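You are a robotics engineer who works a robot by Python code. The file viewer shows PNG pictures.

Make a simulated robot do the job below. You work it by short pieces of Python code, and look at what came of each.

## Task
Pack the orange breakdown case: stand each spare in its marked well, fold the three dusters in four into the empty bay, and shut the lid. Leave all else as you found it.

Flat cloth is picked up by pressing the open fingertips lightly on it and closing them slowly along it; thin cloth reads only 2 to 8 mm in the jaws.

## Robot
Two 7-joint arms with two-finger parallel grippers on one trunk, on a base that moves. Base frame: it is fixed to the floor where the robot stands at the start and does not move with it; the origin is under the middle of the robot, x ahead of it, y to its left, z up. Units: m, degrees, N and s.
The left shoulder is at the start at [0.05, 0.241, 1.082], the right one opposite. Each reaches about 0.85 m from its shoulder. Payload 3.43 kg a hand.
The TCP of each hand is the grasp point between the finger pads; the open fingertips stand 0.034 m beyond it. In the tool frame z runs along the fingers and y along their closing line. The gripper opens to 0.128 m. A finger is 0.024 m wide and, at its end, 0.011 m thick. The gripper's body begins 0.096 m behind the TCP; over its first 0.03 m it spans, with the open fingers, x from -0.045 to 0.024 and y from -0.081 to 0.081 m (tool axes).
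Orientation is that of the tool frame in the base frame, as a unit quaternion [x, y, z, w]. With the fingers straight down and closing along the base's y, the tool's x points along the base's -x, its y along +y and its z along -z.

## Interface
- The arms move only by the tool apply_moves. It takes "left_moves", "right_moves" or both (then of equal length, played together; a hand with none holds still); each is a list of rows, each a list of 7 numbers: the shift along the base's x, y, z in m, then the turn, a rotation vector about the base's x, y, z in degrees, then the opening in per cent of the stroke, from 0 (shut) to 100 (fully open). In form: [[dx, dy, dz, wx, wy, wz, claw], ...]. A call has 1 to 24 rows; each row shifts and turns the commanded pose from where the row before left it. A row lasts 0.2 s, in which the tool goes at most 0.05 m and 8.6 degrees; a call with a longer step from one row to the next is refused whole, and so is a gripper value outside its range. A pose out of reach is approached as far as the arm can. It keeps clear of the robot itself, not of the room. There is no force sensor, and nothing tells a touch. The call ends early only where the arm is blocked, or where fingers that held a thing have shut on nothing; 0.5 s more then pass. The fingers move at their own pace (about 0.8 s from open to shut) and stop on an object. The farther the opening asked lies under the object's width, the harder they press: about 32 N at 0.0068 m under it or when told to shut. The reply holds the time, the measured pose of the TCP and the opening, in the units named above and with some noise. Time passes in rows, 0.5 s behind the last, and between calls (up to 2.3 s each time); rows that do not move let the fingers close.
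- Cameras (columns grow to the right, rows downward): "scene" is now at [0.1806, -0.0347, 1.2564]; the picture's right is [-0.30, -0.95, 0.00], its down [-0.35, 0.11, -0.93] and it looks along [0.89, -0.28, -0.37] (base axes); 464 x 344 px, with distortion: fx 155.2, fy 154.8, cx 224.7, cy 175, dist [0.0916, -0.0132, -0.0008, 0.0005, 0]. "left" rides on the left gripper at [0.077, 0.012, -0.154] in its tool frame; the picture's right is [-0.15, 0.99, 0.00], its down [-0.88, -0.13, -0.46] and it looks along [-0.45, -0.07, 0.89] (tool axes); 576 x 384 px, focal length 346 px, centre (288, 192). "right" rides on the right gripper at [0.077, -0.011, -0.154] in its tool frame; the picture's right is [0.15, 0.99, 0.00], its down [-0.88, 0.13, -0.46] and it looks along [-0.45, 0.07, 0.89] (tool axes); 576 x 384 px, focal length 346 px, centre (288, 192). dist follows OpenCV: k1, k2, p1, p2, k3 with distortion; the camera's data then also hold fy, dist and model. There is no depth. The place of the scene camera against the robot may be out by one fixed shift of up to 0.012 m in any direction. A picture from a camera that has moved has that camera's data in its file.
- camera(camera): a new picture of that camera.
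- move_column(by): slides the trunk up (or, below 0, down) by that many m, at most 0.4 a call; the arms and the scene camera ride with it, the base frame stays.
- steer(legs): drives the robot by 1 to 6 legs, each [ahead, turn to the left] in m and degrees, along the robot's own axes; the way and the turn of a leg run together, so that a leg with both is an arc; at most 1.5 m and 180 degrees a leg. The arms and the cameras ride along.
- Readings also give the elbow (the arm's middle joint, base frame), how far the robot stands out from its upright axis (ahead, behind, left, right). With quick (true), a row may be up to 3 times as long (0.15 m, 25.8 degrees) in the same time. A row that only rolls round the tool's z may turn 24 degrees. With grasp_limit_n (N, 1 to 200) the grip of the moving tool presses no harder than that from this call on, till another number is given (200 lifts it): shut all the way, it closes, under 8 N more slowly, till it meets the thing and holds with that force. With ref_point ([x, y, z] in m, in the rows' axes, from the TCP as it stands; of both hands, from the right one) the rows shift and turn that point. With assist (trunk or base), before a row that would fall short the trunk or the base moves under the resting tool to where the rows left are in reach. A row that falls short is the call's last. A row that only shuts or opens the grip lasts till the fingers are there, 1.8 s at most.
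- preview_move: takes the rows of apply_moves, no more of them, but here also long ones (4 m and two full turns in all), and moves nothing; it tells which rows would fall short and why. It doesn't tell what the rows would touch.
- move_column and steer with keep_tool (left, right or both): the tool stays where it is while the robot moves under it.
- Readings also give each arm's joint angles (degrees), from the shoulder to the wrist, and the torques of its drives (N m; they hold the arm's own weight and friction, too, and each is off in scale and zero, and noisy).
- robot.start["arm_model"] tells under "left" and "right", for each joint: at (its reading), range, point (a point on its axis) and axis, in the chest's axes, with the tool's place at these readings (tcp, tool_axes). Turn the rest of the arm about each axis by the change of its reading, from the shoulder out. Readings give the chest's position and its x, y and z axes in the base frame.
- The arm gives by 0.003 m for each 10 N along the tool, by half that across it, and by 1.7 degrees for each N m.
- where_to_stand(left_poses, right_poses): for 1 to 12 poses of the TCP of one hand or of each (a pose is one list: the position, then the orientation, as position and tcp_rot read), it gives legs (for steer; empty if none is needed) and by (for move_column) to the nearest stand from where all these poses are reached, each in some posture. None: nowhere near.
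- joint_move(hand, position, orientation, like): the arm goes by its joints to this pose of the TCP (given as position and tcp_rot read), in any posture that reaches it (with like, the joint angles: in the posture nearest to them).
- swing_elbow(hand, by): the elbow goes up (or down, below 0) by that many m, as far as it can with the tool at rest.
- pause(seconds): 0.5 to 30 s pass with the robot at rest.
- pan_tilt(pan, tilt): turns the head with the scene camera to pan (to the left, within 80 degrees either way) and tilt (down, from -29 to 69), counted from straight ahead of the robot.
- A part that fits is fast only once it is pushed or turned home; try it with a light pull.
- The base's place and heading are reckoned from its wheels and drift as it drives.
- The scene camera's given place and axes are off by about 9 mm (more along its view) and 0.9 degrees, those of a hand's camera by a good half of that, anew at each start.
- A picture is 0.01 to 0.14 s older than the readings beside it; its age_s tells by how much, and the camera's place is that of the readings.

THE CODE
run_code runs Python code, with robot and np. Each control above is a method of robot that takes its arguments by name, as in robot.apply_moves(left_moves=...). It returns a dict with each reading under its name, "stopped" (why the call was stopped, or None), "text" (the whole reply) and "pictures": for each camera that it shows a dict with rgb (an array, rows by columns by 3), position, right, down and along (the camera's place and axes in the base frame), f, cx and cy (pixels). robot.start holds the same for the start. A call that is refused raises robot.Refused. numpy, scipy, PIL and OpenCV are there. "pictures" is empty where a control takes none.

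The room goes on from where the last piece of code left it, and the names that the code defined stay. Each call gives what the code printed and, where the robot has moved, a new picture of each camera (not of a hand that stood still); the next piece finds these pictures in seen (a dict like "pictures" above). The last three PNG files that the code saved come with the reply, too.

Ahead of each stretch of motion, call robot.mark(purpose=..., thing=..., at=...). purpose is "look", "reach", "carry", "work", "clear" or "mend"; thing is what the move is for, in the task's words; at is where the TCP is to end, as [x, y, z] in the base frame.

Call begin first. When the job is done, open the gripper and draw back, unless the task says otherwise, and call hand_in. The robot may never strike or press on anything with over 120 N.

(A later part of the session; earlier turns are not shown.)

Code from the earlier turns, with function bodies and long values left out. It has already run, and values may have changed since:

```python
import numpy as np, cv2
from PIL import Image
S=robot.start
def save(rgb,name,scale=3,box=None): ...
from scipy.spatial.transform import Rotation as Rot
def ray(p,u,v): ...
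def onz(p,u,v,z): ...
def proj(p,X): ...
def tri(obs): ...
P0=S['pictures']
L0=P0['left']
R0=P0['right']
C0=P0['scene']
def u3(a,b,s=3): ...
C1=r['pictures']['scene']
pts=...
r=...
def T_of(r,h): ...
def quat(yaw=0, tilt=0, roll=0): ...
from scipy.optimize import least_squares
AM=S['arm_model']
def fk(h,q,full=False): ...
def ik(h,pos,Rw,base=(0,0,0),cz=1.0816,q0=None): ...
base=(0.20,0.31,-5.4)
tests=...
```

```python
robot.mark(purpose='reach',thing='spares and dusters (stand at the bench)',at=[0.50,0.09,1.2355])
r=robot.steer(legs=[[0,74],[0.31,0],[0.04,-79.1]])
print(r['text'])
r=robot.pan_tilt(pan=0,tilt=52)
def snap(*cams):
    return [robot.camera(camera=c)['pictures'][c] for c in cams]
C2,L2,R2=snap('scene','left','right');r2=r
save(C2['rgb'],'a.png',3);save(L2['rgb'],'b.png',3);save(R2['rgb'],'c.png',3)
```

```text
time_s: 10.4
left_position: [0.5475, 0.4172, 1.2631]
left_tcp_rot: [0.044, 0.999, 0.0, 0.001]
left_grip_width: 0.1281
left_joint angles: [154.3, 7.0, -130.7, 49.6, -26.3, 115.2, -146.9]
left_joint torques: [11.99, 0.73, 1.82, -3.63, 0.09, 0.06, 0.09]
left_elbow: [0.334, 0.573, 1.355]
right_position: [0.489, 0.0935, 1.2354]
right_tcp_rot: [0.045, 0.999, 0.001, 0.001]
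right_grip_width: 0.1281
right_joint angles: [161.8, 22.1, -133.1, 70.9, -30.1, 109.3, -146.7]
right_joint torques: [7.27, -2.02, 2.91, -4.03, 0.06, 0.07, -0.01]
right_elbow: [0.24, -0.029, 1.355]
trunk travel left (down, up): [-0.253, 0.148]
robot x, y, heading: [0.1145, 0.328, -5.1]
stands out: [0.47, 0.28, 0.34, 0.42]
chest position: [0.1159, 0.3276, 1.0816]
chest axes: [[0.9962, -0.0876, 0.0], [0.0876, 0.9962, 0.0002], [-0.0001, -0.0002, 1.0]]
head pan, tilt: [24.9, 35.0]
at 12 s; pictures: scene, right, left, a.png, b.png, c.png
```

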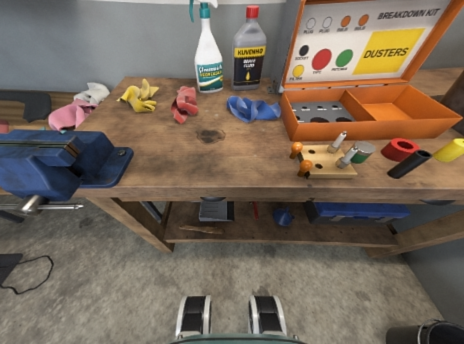

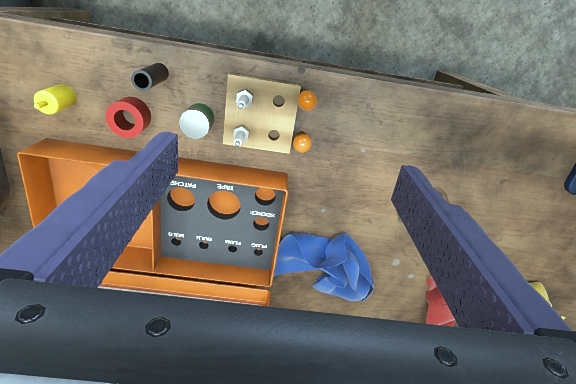

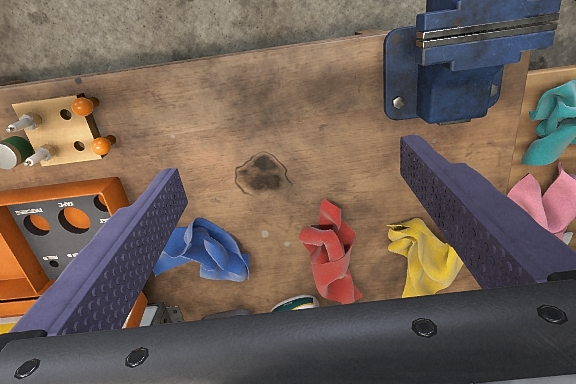

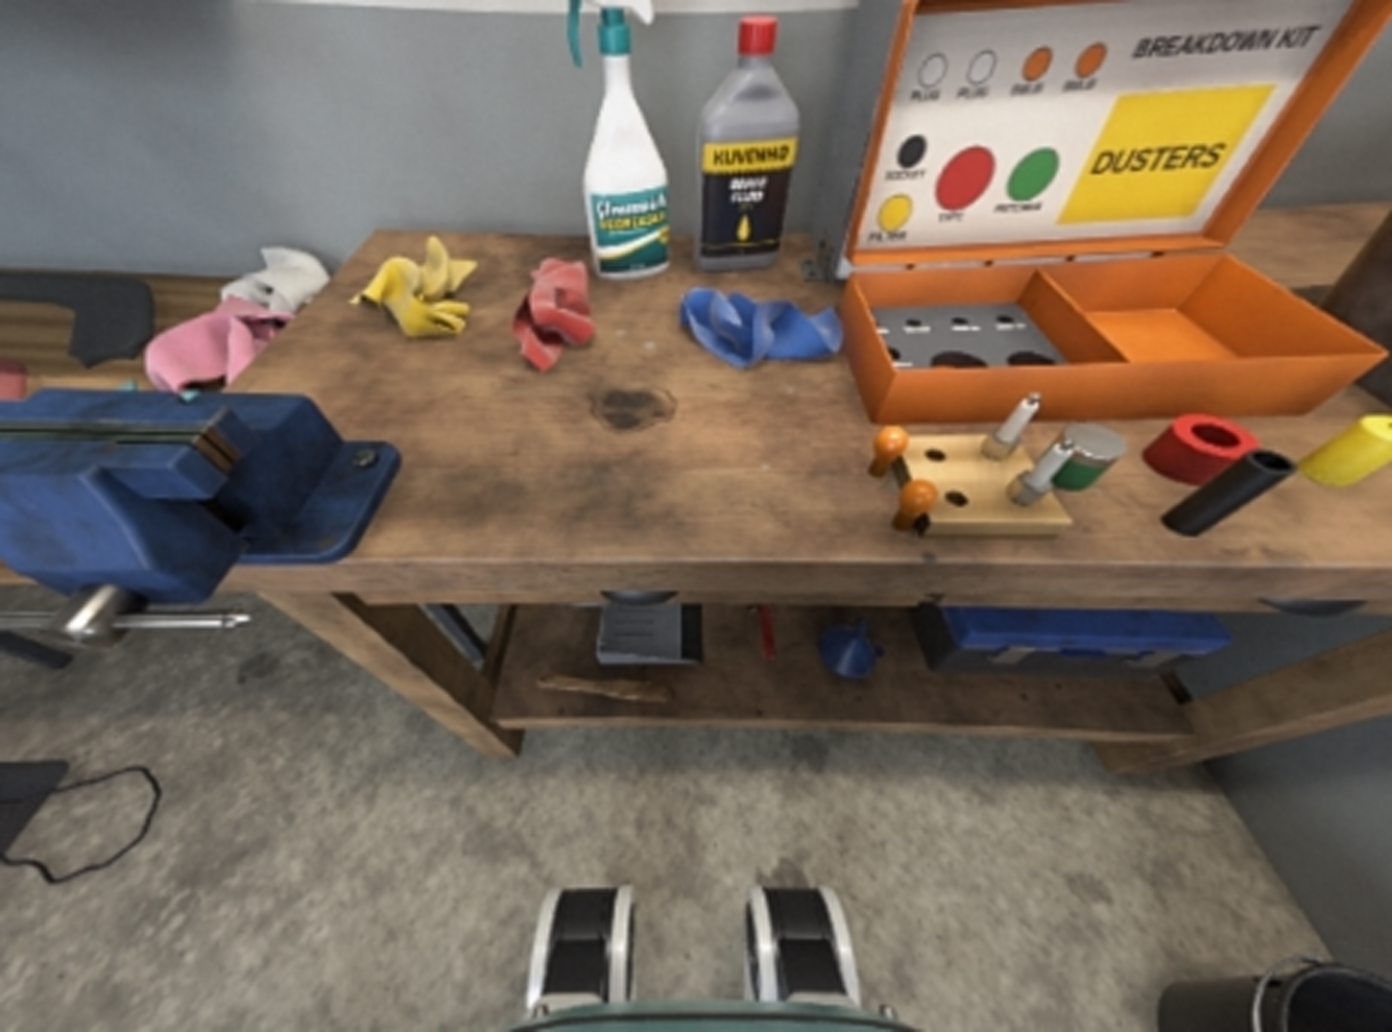

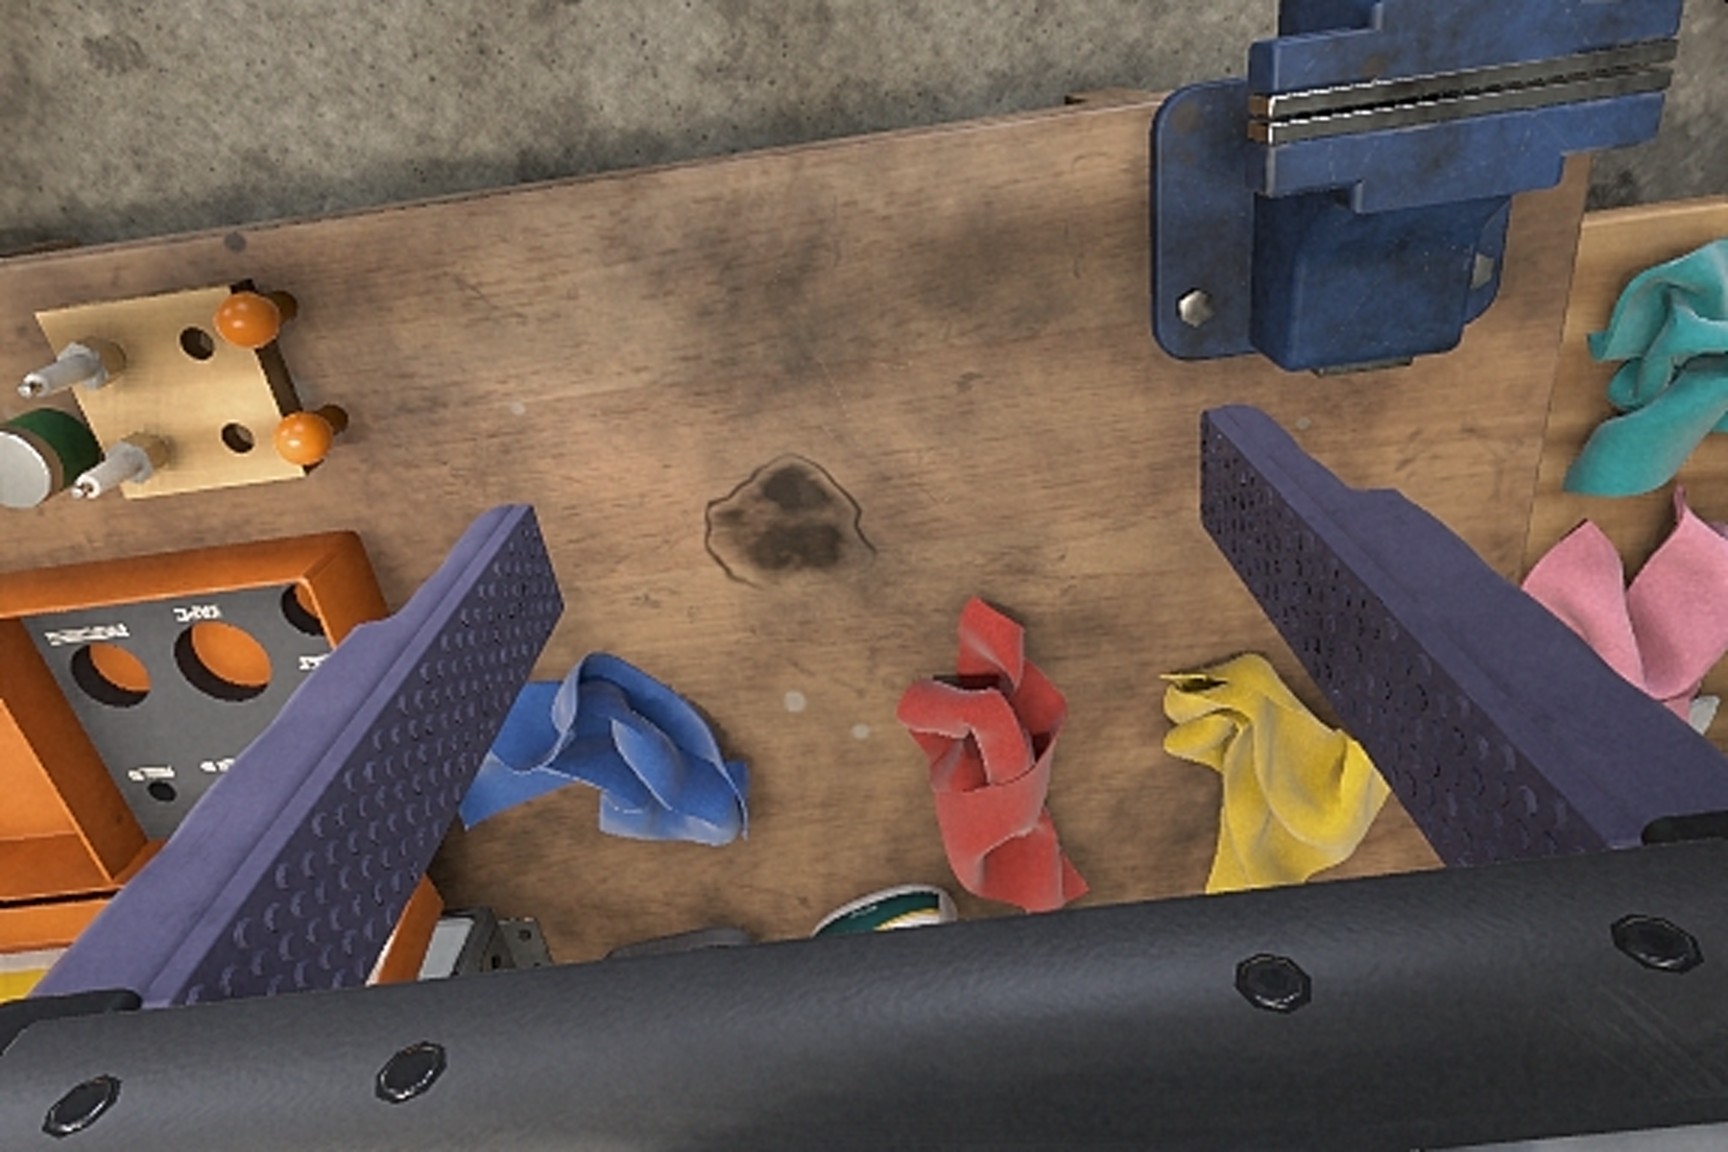

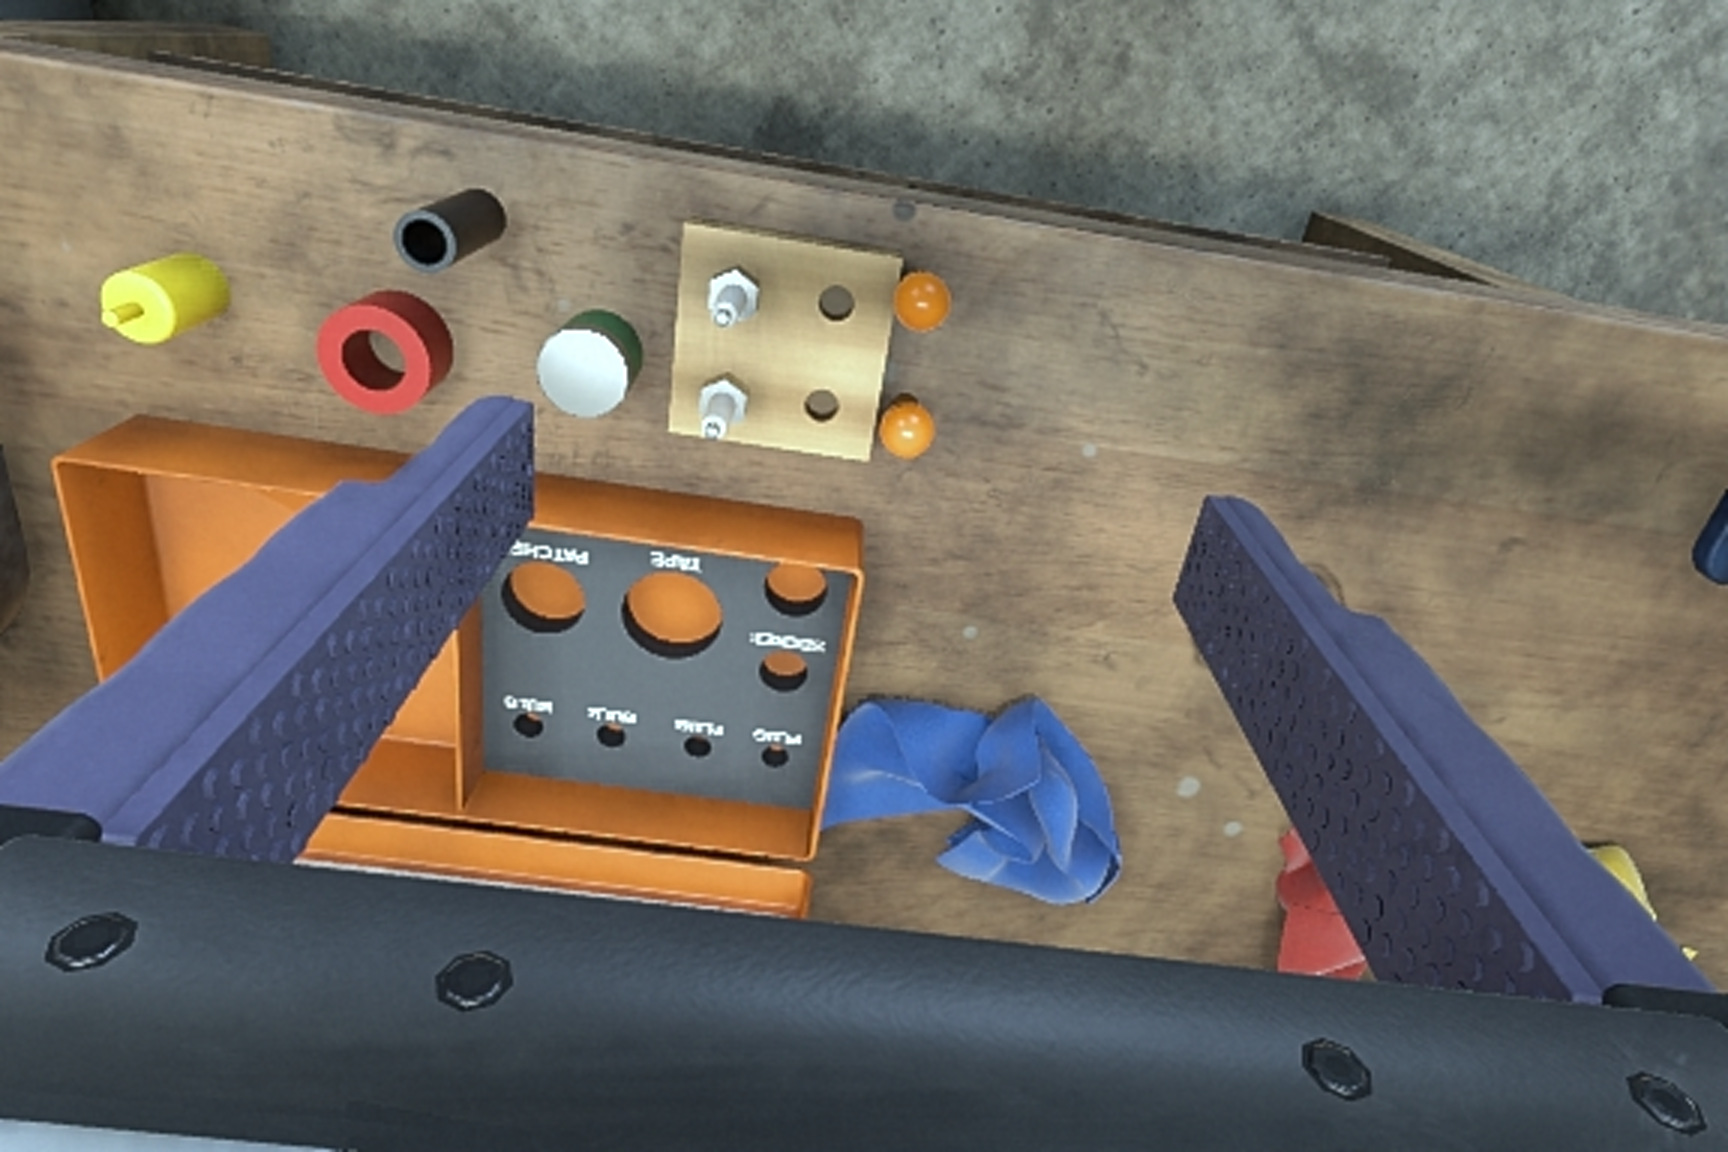

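```python
for z in (0,0.1,0.2,0.3): print('wheel',z,onz(C2,*u3(590,888),z),onz(C2,*u3(790,886),z))
for z in (0.3,0.6,0.8,1.0): print('body',z,onz(C2,*u3(690,1003),z))
print('shelf',onz(C2,*u3(690,730),0.25),'edge',onz(C2,*u3(690,560),0.88), 'handle',onz(C2,*u3(640,600),0.78))
print('vise handle',onz(C2,*u3(248,620),0.9),onz(C2,*u3(80,640),0.9))
print(C2['position'])
# rectified top views
def rect(p,z,x0,x1,y0,y1,res=0.001):
    xs=np.arange(x1,x0,-res);ys=np.arange(y1,y0,-res)
    X,Y=np.meshgrid(xs,ys,indexing='ij')
    W=np.stack([X.ravel(),Y.ravel(),np.full(X.size,z)],1)
    uv=proj(p,W).astype(np.float32).reshape(X.shape+(2,))
    back=((W-p['position'])@p['along']<=0.01).reshape(X.shape);uv[back]=-100
    return cv2.remap(p['rgb'],uv[...,0],uv[...,1],cv2.INTER_CUBIC)
a=rect(L2,0.881,0.4,1.1,-0.3,1.0);b=rect(R2,0.881,0.4,1.1,-0.3,1.0)
Image.fromarray(np.vstack([a,b])).save('a.png')
save(C1['rgb'],'b.png',8,(40,100,240,180))
```

```text
wheel 0 [0.3174 0.4787 0.    ] [0.2862 0.0849 0.    ]
wheel 0.1 [0.3139 0.465  0.1   ] [0.2854 0.104  0.1   ]
wheel 0.2 [0.3104 0.4512 0.2   ] [0.2845 0.123  0.2   ]
wheel 0.3 [0.3069 0.4375 0.3   ] [0.2836 0.1421 0.3   ]
body 0.3 [0.1819 0.3026 0.3   ]
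body 0.6 [0.2131 0.3063 0.6   ]
body 0.8 [0.234  0.3087 0.8   ]
body 1.0 [0.2548 0.3112 1.    ]
shelf [0.5189 0.2634 0.25  ] edge [0.4877 0.2823 0.88  ] handle [0.51   0.3284 0.78  ]
vise handle [0.4543 0.5849 0.9   ] [0.4506 0.6759 0.9   ]
[0.2756 0.3136 1.2002]
at 12 s; pictures: a.png, b.png
```

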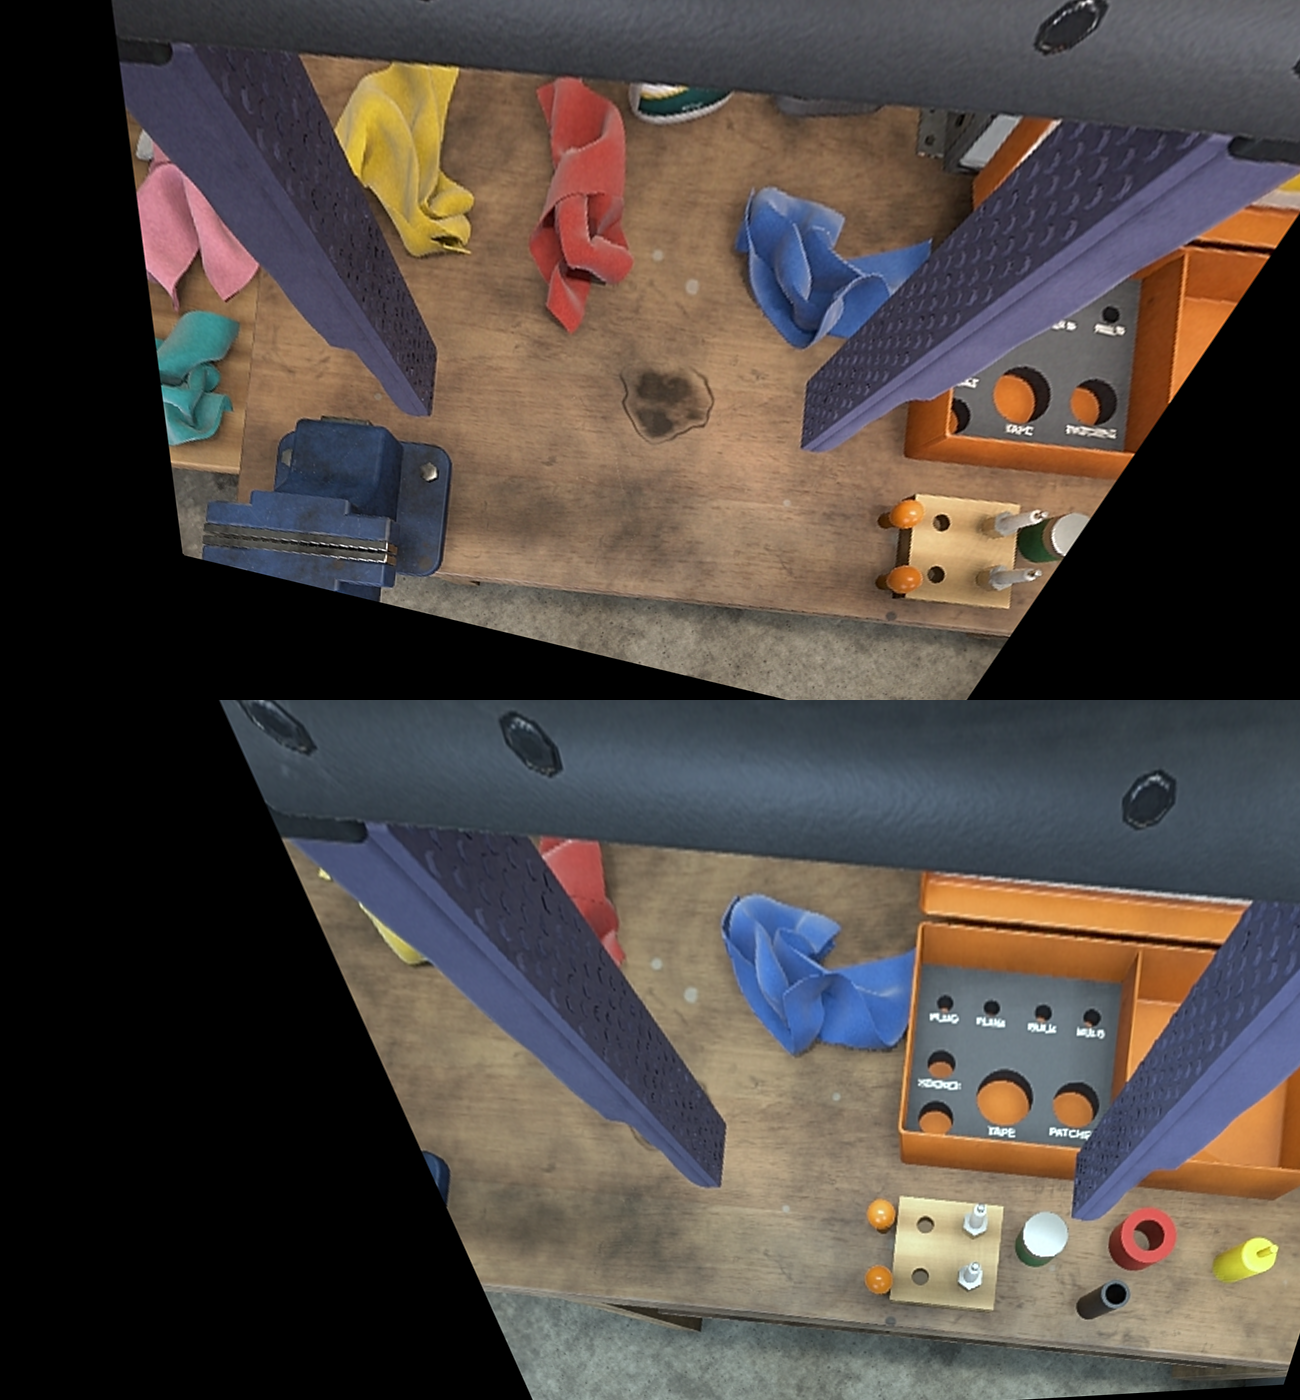

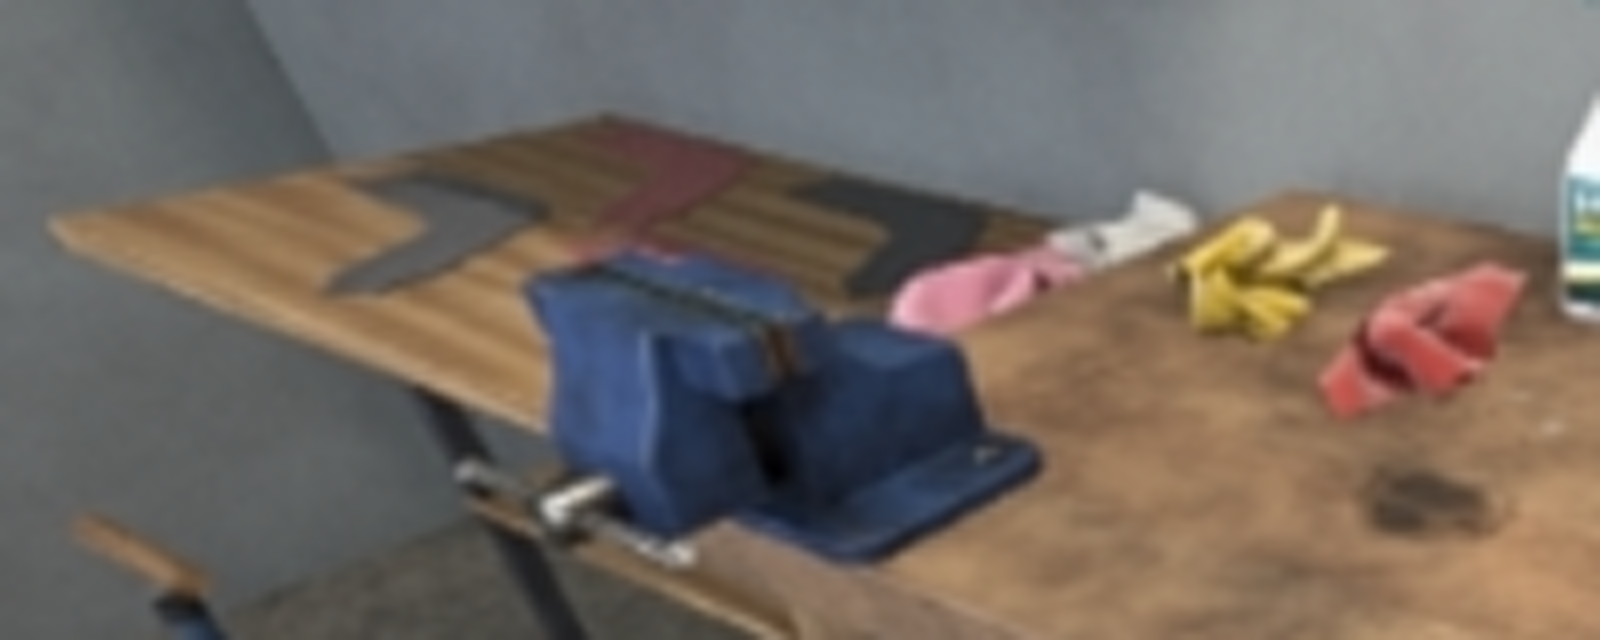

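```python
robot.mark(purpose='reach',thing='spares (stand at the bench)',at=[0.579,0.085,1.2355])
r=robot.steer(legs=[[0.09,0]])
print(r['text'])
r3=robot.pan_tilt(pan=-35,tilt=40)
C3,L3,R3=snap('scene','left','right')
save(C3['rgb'],'a.png',3);save(L3['rgb'],'b.png',3);save(R3['rgb'],'c.png',3)
```

```text
time_s: 13.1
left_position: [0.6362, 0.4099, 1.2628]
left_tcp_rot: [0.044, 0.999, 0.0, 0.001]
left_grip_width: 0.1281
left_joint angles: [154.3, 7.0, -130.7, 49.6, -26.3, 115.2, -146.9]
left_joint torques: [12.13, 1.21, 1.83, -3.86, 0.11, 0.1, 0.05]
left_elbow: [0.423, 0.566, 1.355]
right_position: [0.5777, 0.0863, 1.2352]
right_tcp_rot: [0.045, 0.999, 0.001, 0.001]
right_grip_width: 0.1281
right_joint angles: [161.8, 22.1, -133.1, 71.0, -30.1, 109.3, -146.7]
right_joint torques: [7.19, -1.45, 2.88, -4.19, 0.07, 0.14, -0.02]
right_elbow: [0.328, -0.036, 1.355]
trunk travel left (down, up): [-0.253, 0.148]
robot x, y, heading: [0.2003, 0.3172, -5.2]
stands out: [0.47, 0.28, 0.34, 0.42]
chest position: [0.2045, 0.3203, 1.0816]
chest axes: [[0.9962, -0.0876, -0.0004], [0.0876, 0.9962, 0.0], [0.0004, 0.0, 1.0]]
head pan, tilt: [-0.1, 52.1]
at 14 s; pictures: scene, right, left, a.png, b.png, c.png
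```

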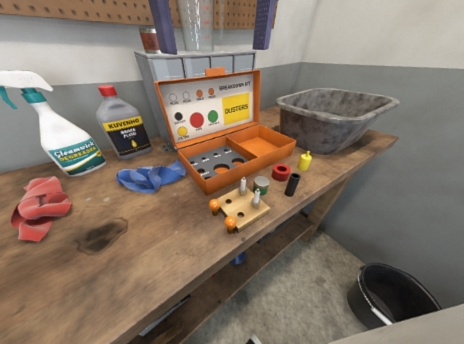

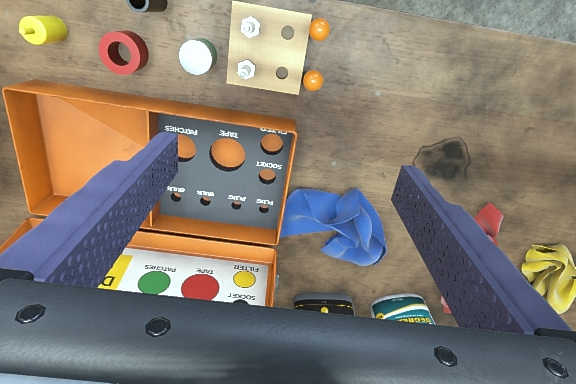

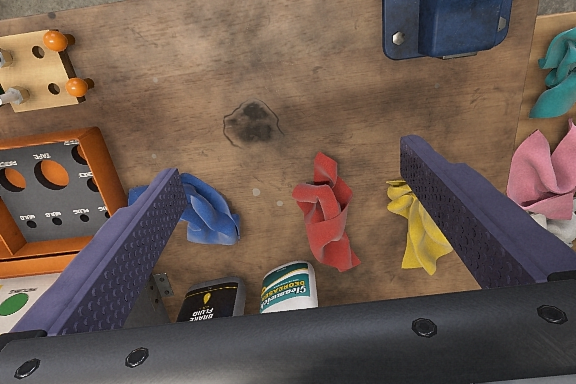

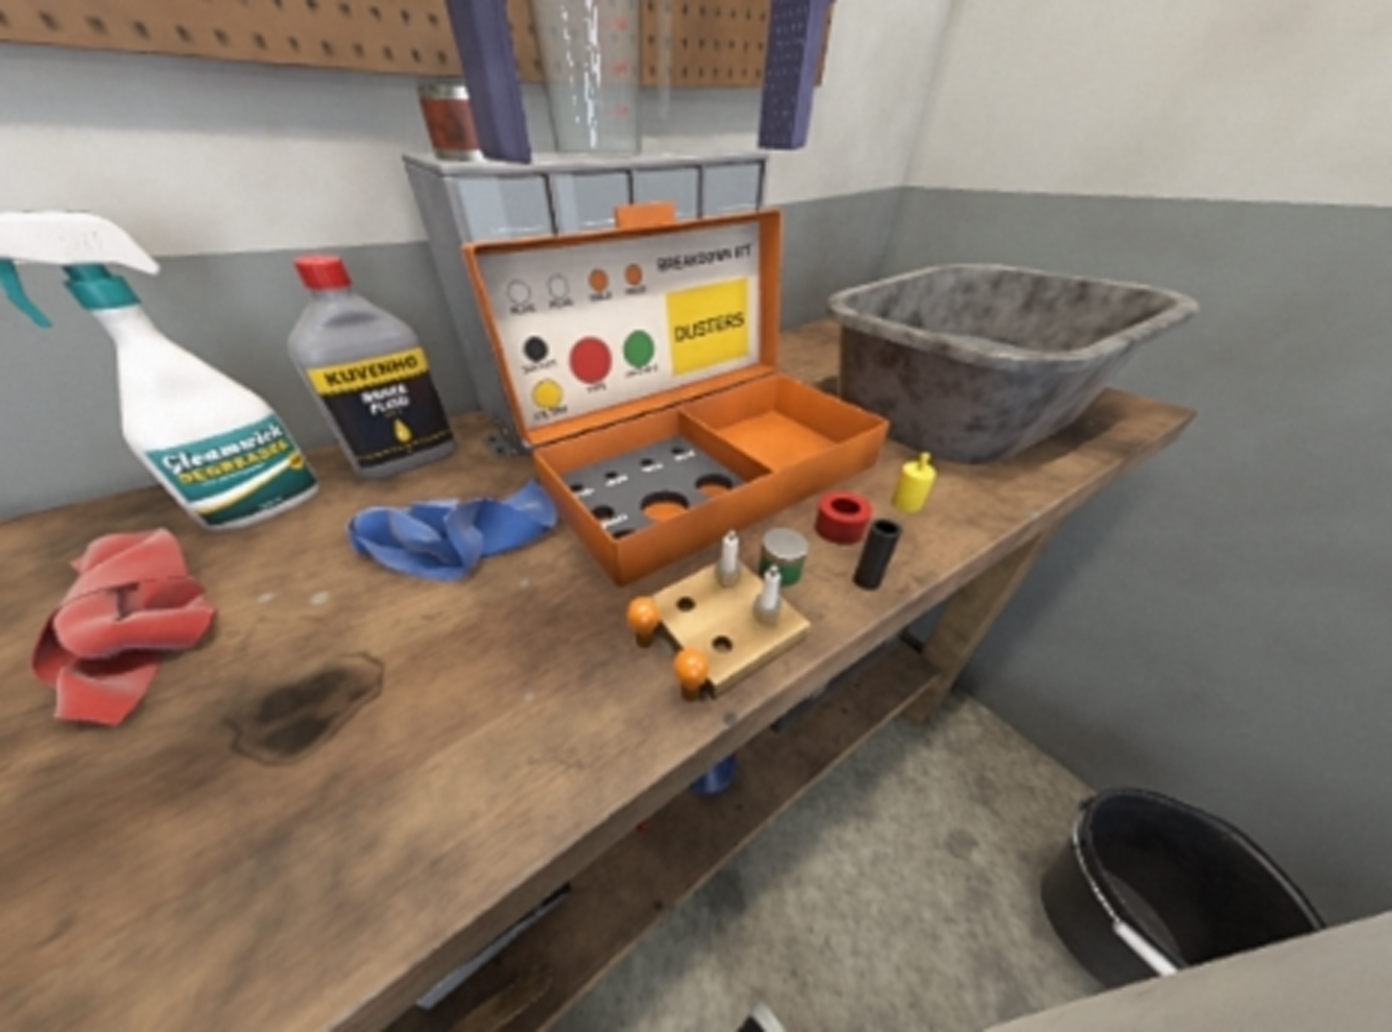

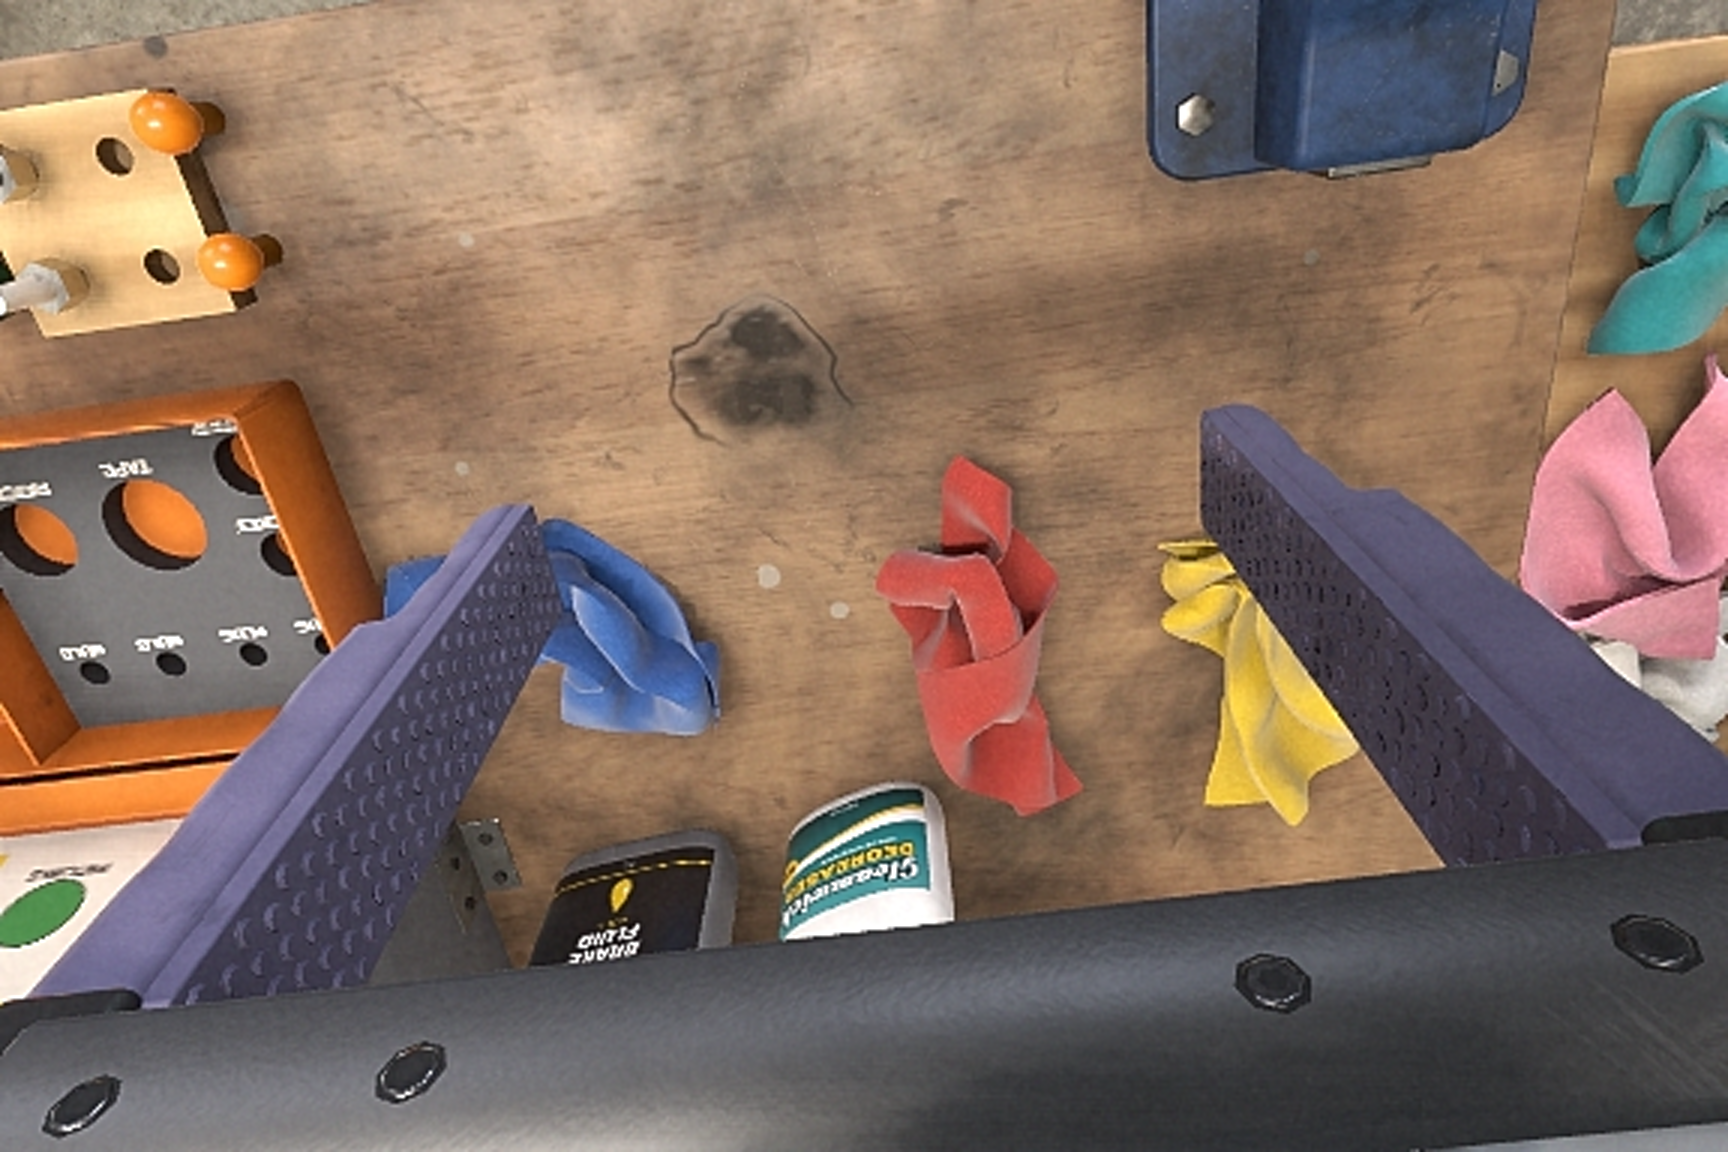

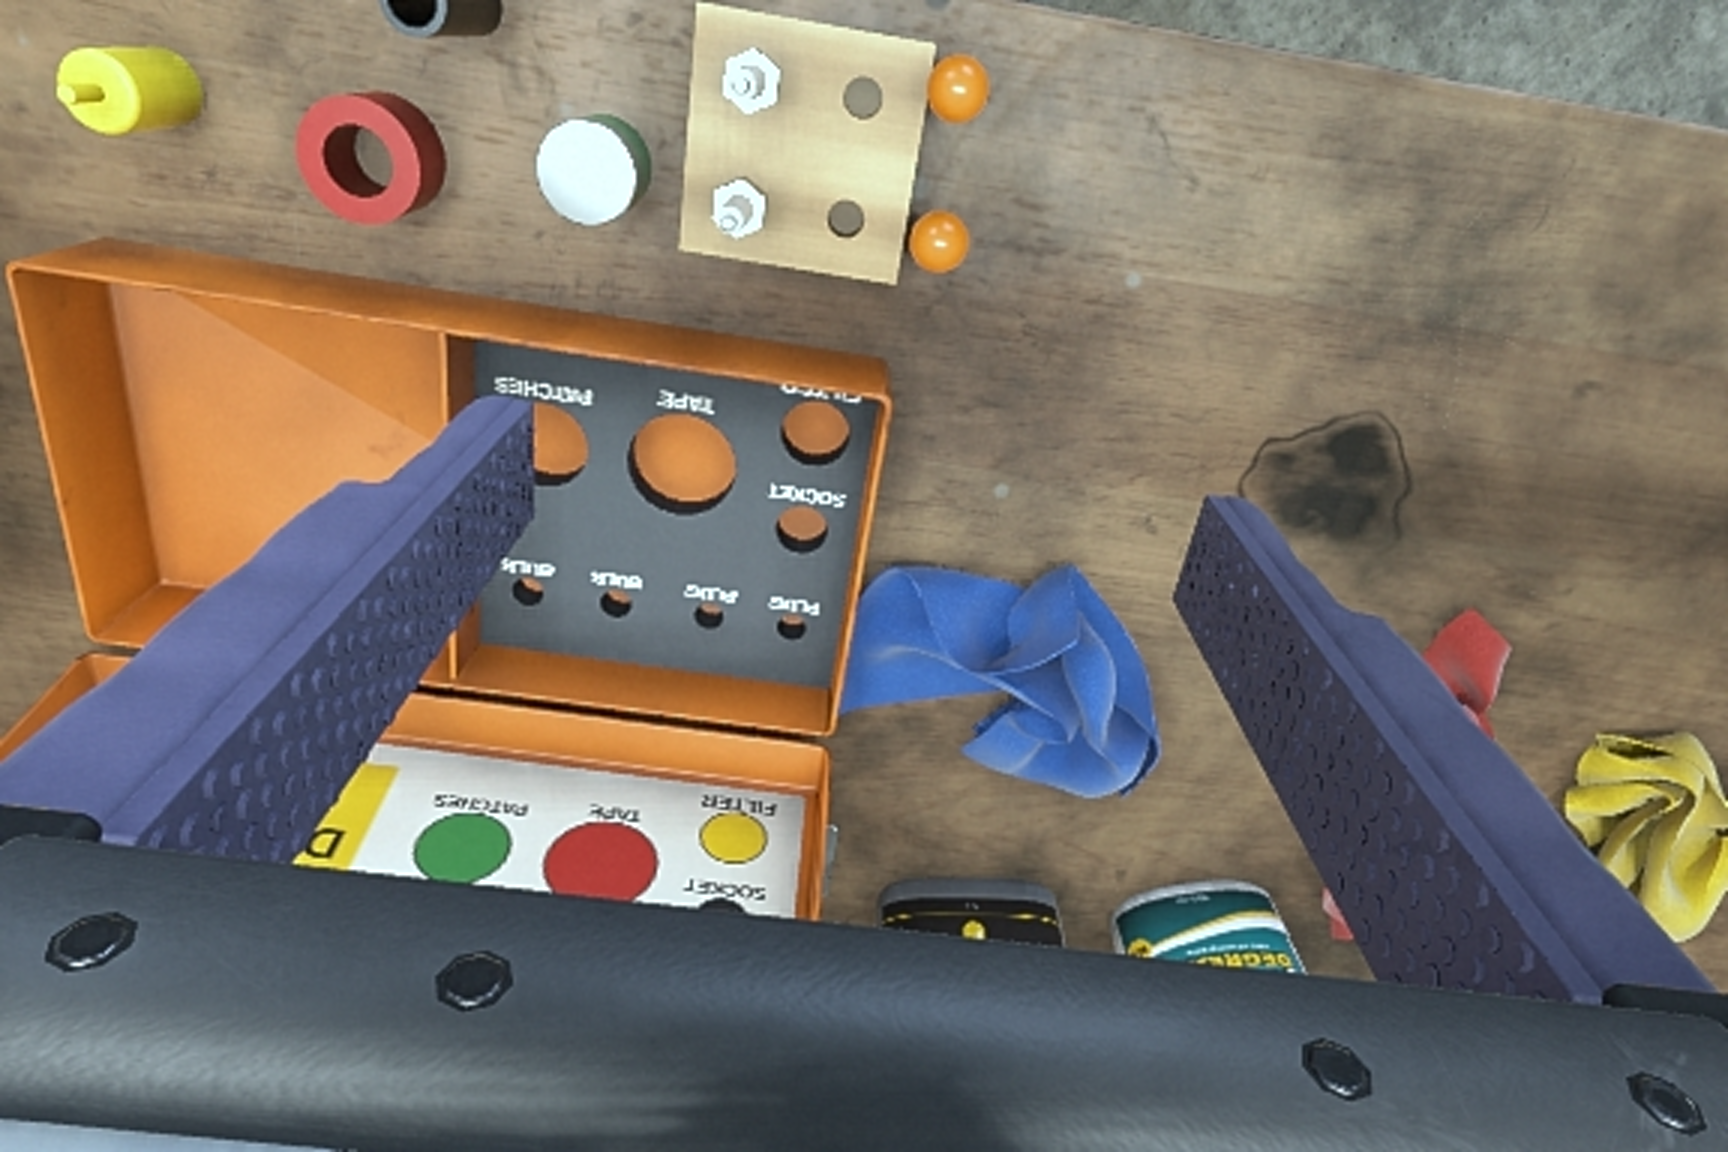

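```python
V={}  # name -> dict(p,cam,stand,obs)
def addv(name,p,cam,stand,obs,s=3,off=(0,0)):
    V.setdefault(name,dict(p=p,cam=cam,stand=stand,obs={}))
    for k,q in obs.items():
        u,v=u3(q[0],q[1],s);V[name]['obs'][k]=(u+off[0],v+off[1])
addv('L0',L0,'left',0,dict(A=(846,358),B=(52,400),C=(1060,526),D=(989,701),E=(1227,803),F=(1280,834),h1=(802,451),h2=(809,538),bulb1=(875,438),bulb2=(887,548),tin=(598,553),sock=(446,482),wtape=(720,736),wtin=(607,742),wsock=(827,766),b1=(617,850),b2=(690,847),p1=(767,844),p2=(836,842),ftip=(208,592),cFR=(188,707),plug1=(701,496),plug2=(715,586),cFL=(874,678)))
addv('R0',R0,'right',0,dict(A=(1418,493),B=(622,305),C=(1516,692),h1=(1355,570),bulb1=(1444,582),tin=(1132,617),sock=(1067,521),tape=(942,590),wtape=(1122,805),wtin=(1012,785),wsock=(1205,858),b1=(960,887),b2=(1032,900),p1=(1106,914),p2=(1173,927),ftip=(763,560),cFR=(658,660)))
addv('L2',L2,'left',2,dict(A=(235,241),C=(518,408),E=(795,701),F=(861,731),G=(1303,423),h1=(197,343),h2=(237,437),bulb1=(247,319),bulb2=(303,438),wtape=(222,660),wtin=(110,674),b1=(160,790),bolt=(1194,305),plug1=(28,389),plug2=(82,490)))
addv('R2',R2,'right',2,dict(A=(904,209),C=(1089,450),D=(969,632),E=(1188,787),F=(1232,828),h1=(836,302),h2=(821,405),bulb1=(922,301),bulb2=(907,430),tin=(583,372),sock=(425,239),tape=(374,361),wtape=(671,614),wtin=(542,596),wsock=(783,671),b1=(528,724),b2=(611,735),p1=(697,745),p2=(775,755),ftip=(110,319),cFR=(54,460),cFL=(863,571),cBL=(814,860),plug1=(723,317),plug2=(712,431)))
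addv('L3',L3,'left',3,dict(A=(155,45),C=(466,240),D=(462,468),E=(769,575),F=(839,610),G=(1311,257),h1=(114,156),h2=(161,266),bulb1=(167,123),bulb2=(231,262),wtape=(154,524),b1=(94,672),b2=(171,663),p1=(253,654),bolt=(1194,114)))
addv('R3',R3,'right',3,dict(C=(1132,280),D=(1001,490),h1=(862,97),h2=(846,218),bulb1=(959,89),bulb2=(939,241),tin=(586,172),tape=(357,161),wtape=(682,465),wfil=(814,433),wsock=(801,528),b1=(528,590),b2=(616,602),p1=(708,614),p2=(791,625),ftip=(66,94),cFR=(8,267),cFL=(890,397),cBL=(834,737),cBR=(88,640),plug1=(743,83),plug2=(729,222),dF=(443,331),dB=(453,680)))
addv('C3',C3,'scene',3,dict(A=(730,717),E=(318,598),F=(266,597),C=(529,697),h1=(722,644),h2=(685,604),bulb1=(690,666),bulb2=(642,612),tin=(785,543),sock=(886,526),tape=(845,505),wtape=(664,505),b1=(678,451),b2=(646,463),p1=(611,475),ftip=(925,455),cFR=(889,420),cFL=(615,542),cBL=(532,452),cBR=(779,375),dF=(774,472),dB=(679,412),lidL=(464,244),lidR=(780,210),tabL=(615,207),tabR=(673,202)))
addv('C2',C2,'scene',2,dict(A=(928,556),h1=(956,498),h2=(935,455),bulb1=(917,496),bulb2=(890,439),tin=(1095,441),sock=(1272,462),tape=(1217,436),cFR=(1387,353),cFL=(894,371),cBL=(846,273),cBR=(1228,254),dF=(1130,362),dB=(1039,269),b1=(1005,319),b2=(959,320),p1=(913,322),bolt=(366,456)))
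addv('C0',C0,'scene',0,dict(A=(382,890),B=(903,778),ftip=(770,666),sock=(646,729),tin=(576,717),tape=(675,697),bulb1=(370,817),bulb2=(394,750),h1=(433,804),h2=(449,753),cFR=(776,627),cFL=(427,674),lidL=(446,440),lidR=(727,432),tabL=(567,424),tabR=(620,422),dB=(612,568),dF=(621,645)))
addv('C1',C1,'scene',0,dict(A=(771,643),bulb1=(775,589),bulb2=(791,553),h1=(814,608),h2=(828,577),tin=(962,608),sock=(1068,659),tape=(1110,651),cFR=(1380,648),cFL=(822,510),cBL=(861,445),lidL=(909,284),tabL=(1085,266),tabR=(1181,266),dB=(1042,479),dF=(1046,563),bolt=(490,467)))
FING={'left':(L0,S,[(527,506),(563,607),(1202,413),(1201,513)]),'right':(R0,S,[(533,403),(535,512),(1208,497),(1173,597)])}
CAMI={'left':0,'right':1,'scene':2}
def corr(p,m,st=None):
    B=np.stack([p['right'],p['down'],p['along']],1)
    pos=p['position']+B@m[:3];B=B@Rot.from_rotvec(m[3:]).as_matrix()
    if st is not None:
        Rz=Rot.from_euler('z',st[2]).as_matrix();pos=Rz@pos+[st[0],st[1],0];B=Rz@B
    q=dict(p);q.update(position=pos,right=B[:,0],down=B[:,1],along=B[:,2]);return q
MOUNT=np.zeros((3,6));STAND={0:np.zeros(3),2:np.zeros(3)};PT={}
PLANES=[['A','B','C','D','E','F','G'],['wtape','wtin','wsock','wfil','b1','b2','p1','p2'],['cFR','cFL','cBL','cBR'],['h1','h2'],['bulb1','bulb2'],['plug1','plug2']]
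EXTRA=[]
def BA(verbose=True):
    global MOUNT
    names=sorted({k for v in V.values() for k in v['obs']})
    for k in names:
        if k not in PT:
            o=[(v['p'],*v['obs'][k]) for v in V.values() if k in v['obs']]
            PT[k]=tri(o)[0] if len(o)>1 else onz(*o[0],0.9)
    idx={k:i for i,k in enumerate(names)};sk=sorted(STAND);vn=list(V)
    x0=np.r_[MOUNT.ravel(),np.ravel([STAND[s] for s in sk]),np.zeros(4),np.zeros(6*len(vn)),np.ravel([PT[k] for k in names])]
    n0=18+3*len(sk);n1=n0+4+6*len(vn)
    def res(x,rep=False):
        M=x[:18].reshape(3,6);St=dict(zip(sk,x[18:n0].reshape(-1,3)));fg=x[n0:n0+4];dv=x[n0+4:n1].reshape(-1,6);X=x[n1:].reshape(-1,3);out=[]
        for j,(n,v) in enumerate(V.items()):
            q=corr(v['p'],M[CAMI[v['cam']]]+dv[j],St.get(v['stand']));ks=list(v['obs'])
            e=proj(q,X[[idx[k] for k in ks]])-np.array([v['obs'][k] for k in ks])
            if rep: print(n,'rms %.2f'%np.sqrt((e**2).mean()),[(k,np.round(a,1).tolist()) for k,a in zip(ks,e) if np.abs(a).max()>1.0])
            out.append(e.ravel()/0.4)
        for h,(p,r_,uv) in FING.items():
            t,Rm=T_of(r_,h);F=np.array([[(0.012+fg[0]) if sx>0 else (-0.012+fg[1]),sy*(0.064+fg[2]),0.034+fg[3]] for sy in(-1,1) for sx in (1,-1)])
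            e=proj(corr(p,M[CAMI[h]]),F@Rm.T+t)-np.array([u3(*a) for a in uv])
            if rep: print(h,'fingers',np.round(e.ravel(),1))
            out.append(e.ravel()/0.7)
        for f_ in EXTRA: out.append(f_(M,X,idx,rep))
        out+= [fg/[0.001,0.001,0.0004,0.001],(M/np.array([[.003]*3+[.006]*3]*2+[[.008]*3+[.012]*3])).ravel(),(dv/([0.0004]*3+[0.001]*3)).ravel(),np.ravel([St[s]/[0.02,0.02,0.03] for s in sk])]
        for pl in PLANES:
            z=X[[idx[k] for k in pl if k in idx],2]
            if len(z): out.append((z-z.mean())/0.0003)
        return np.concatenate(out)
    s=least_squares(res,x0,loss='soft_l1',f_scale=2,x_scale=0.001,max_nfev=30)
    x=s.x;MOUNT=x[:18].reshape(3,6)
    for a,b in zip(sk,x[18:n0].reshape(-1,3)): STAND[a]=b
    for k in names: PT[k]=x[n1:].reshape(-1,3)[idx[k]]
    if verbose:
        res(x,True);print(MOUNT[:,:3]*1000,np.degrees(MOUNT[:,3:]),STAND,x[n0:n0+4])
        for k in names: print(k,PT[k])
def cc(p,cam): return corr(p,MOUNT[CAMI[cam]])
BA()
```

```text
L0 rms 0.29 [('plug2', [-0.5, 1.2])]
R0 rms 0.19 []
L2 rms 0.19 []
R2 rms 0.18 []
L3 rms 0.13 []
R3 rms 0.26 []
C3 rms 0.32 [('dB', [-0.1, -1.1])]
C2 rms 0.46 [('dF', [1.8, 0.1])]
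C0 rms 0.42 [('dB', [0.1, 1.6])]
C1 rms 0.33 [('tape', [-1.1, -0.0])]
left fingers [ 1.2 -0.4 -0.4 -0.7 -0.3 -0.1 -0.   2.7]
right fingers [ 0.5 -0.1 -0.2 -0.2 -0.3  0.1  0.6  0.1]
[[ -1.0107  -2.8125  -2.3824]
 [  1.3273  -3.2561  -1.6589]
 [-12.8645   1.4576  11.3411]] [[ 0.3238  0.2609 -0.1102]
 [-0.312  -0.1527 -0.014 ]
 [ 0.1898 -0.3265  0.3251]] {0: array([-0.0035,  0.0032, -0.0046]), 2: array([ 0.0014, -0.0004,  0.0008])} [-0.0002  0.0013  0.001  -0.0009]
A [0.4797 0.1098 0.8774]
B [ 0.439  -0.3141  0.8774]
C [0.5934 0.2152 0.8773]
D [0.7066 0.1643 0.8773]
E [0.8099 0.3118 0.8773]
F [0.8414 0.3463 0.8773]
G [0.6993 0.6272 0.8773]
b1 [ 0.77   -0.0859  0.8989]
b2 [ 0.775  -0.0387  0.8988]
bolt [0.6161 0.5695 0.8992]
bulb1 [0.5135 0.1197 0.9134]
bulb2 [0.5752 0.1174 0.9136]
cBL [0.828  0.0827 0.9375]
cBR [ 0.79   -0.2984  0.9376]
cFL [0.64   0.0997 0.9377]
cFR [ 0.6037 -0.278   0.9377]
dB [ 0.8051 -0.117   0.9355]
dF [ 0.6219 -0.0964  0.9375]
ftip [ 0.5342 -0.2294  0.9444]
h1 [0.5196 0.0803 0.8993]
h2 [0.5696 0.0754 0.8995]
lidL [0.8736 0.0781 1.1279]
lidR [ 0.831  -0.304   1.1268]
p1 [0.7799 0.0109 0.8988]
p2 [0.7842 0.0559 0.8989]
plug1 [0.515  0.0349 0.9568]
plug2 [0.5652 0.0301 0.9566]
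sock [ 0.4933 -0.0896  0.945 ]
tabL [ 0.8561 -0.0762  1.1466]
tabR [ 0.8476 -0.1451  1.1465]
tape [ 0.5567 -0.136   0.9098]
tin [ 0.5545 -0.0359  0.9166]
wfil [0.6726 0.0648 0.8988]
wsock [0.725  0.0597 0.8988]
wtape [ 0.6925 -0.0014  0.8988]
wtin [ 0.6859 -0.0704  0.8988]
at 14 s; pictures: none, as the robot has not moved
```

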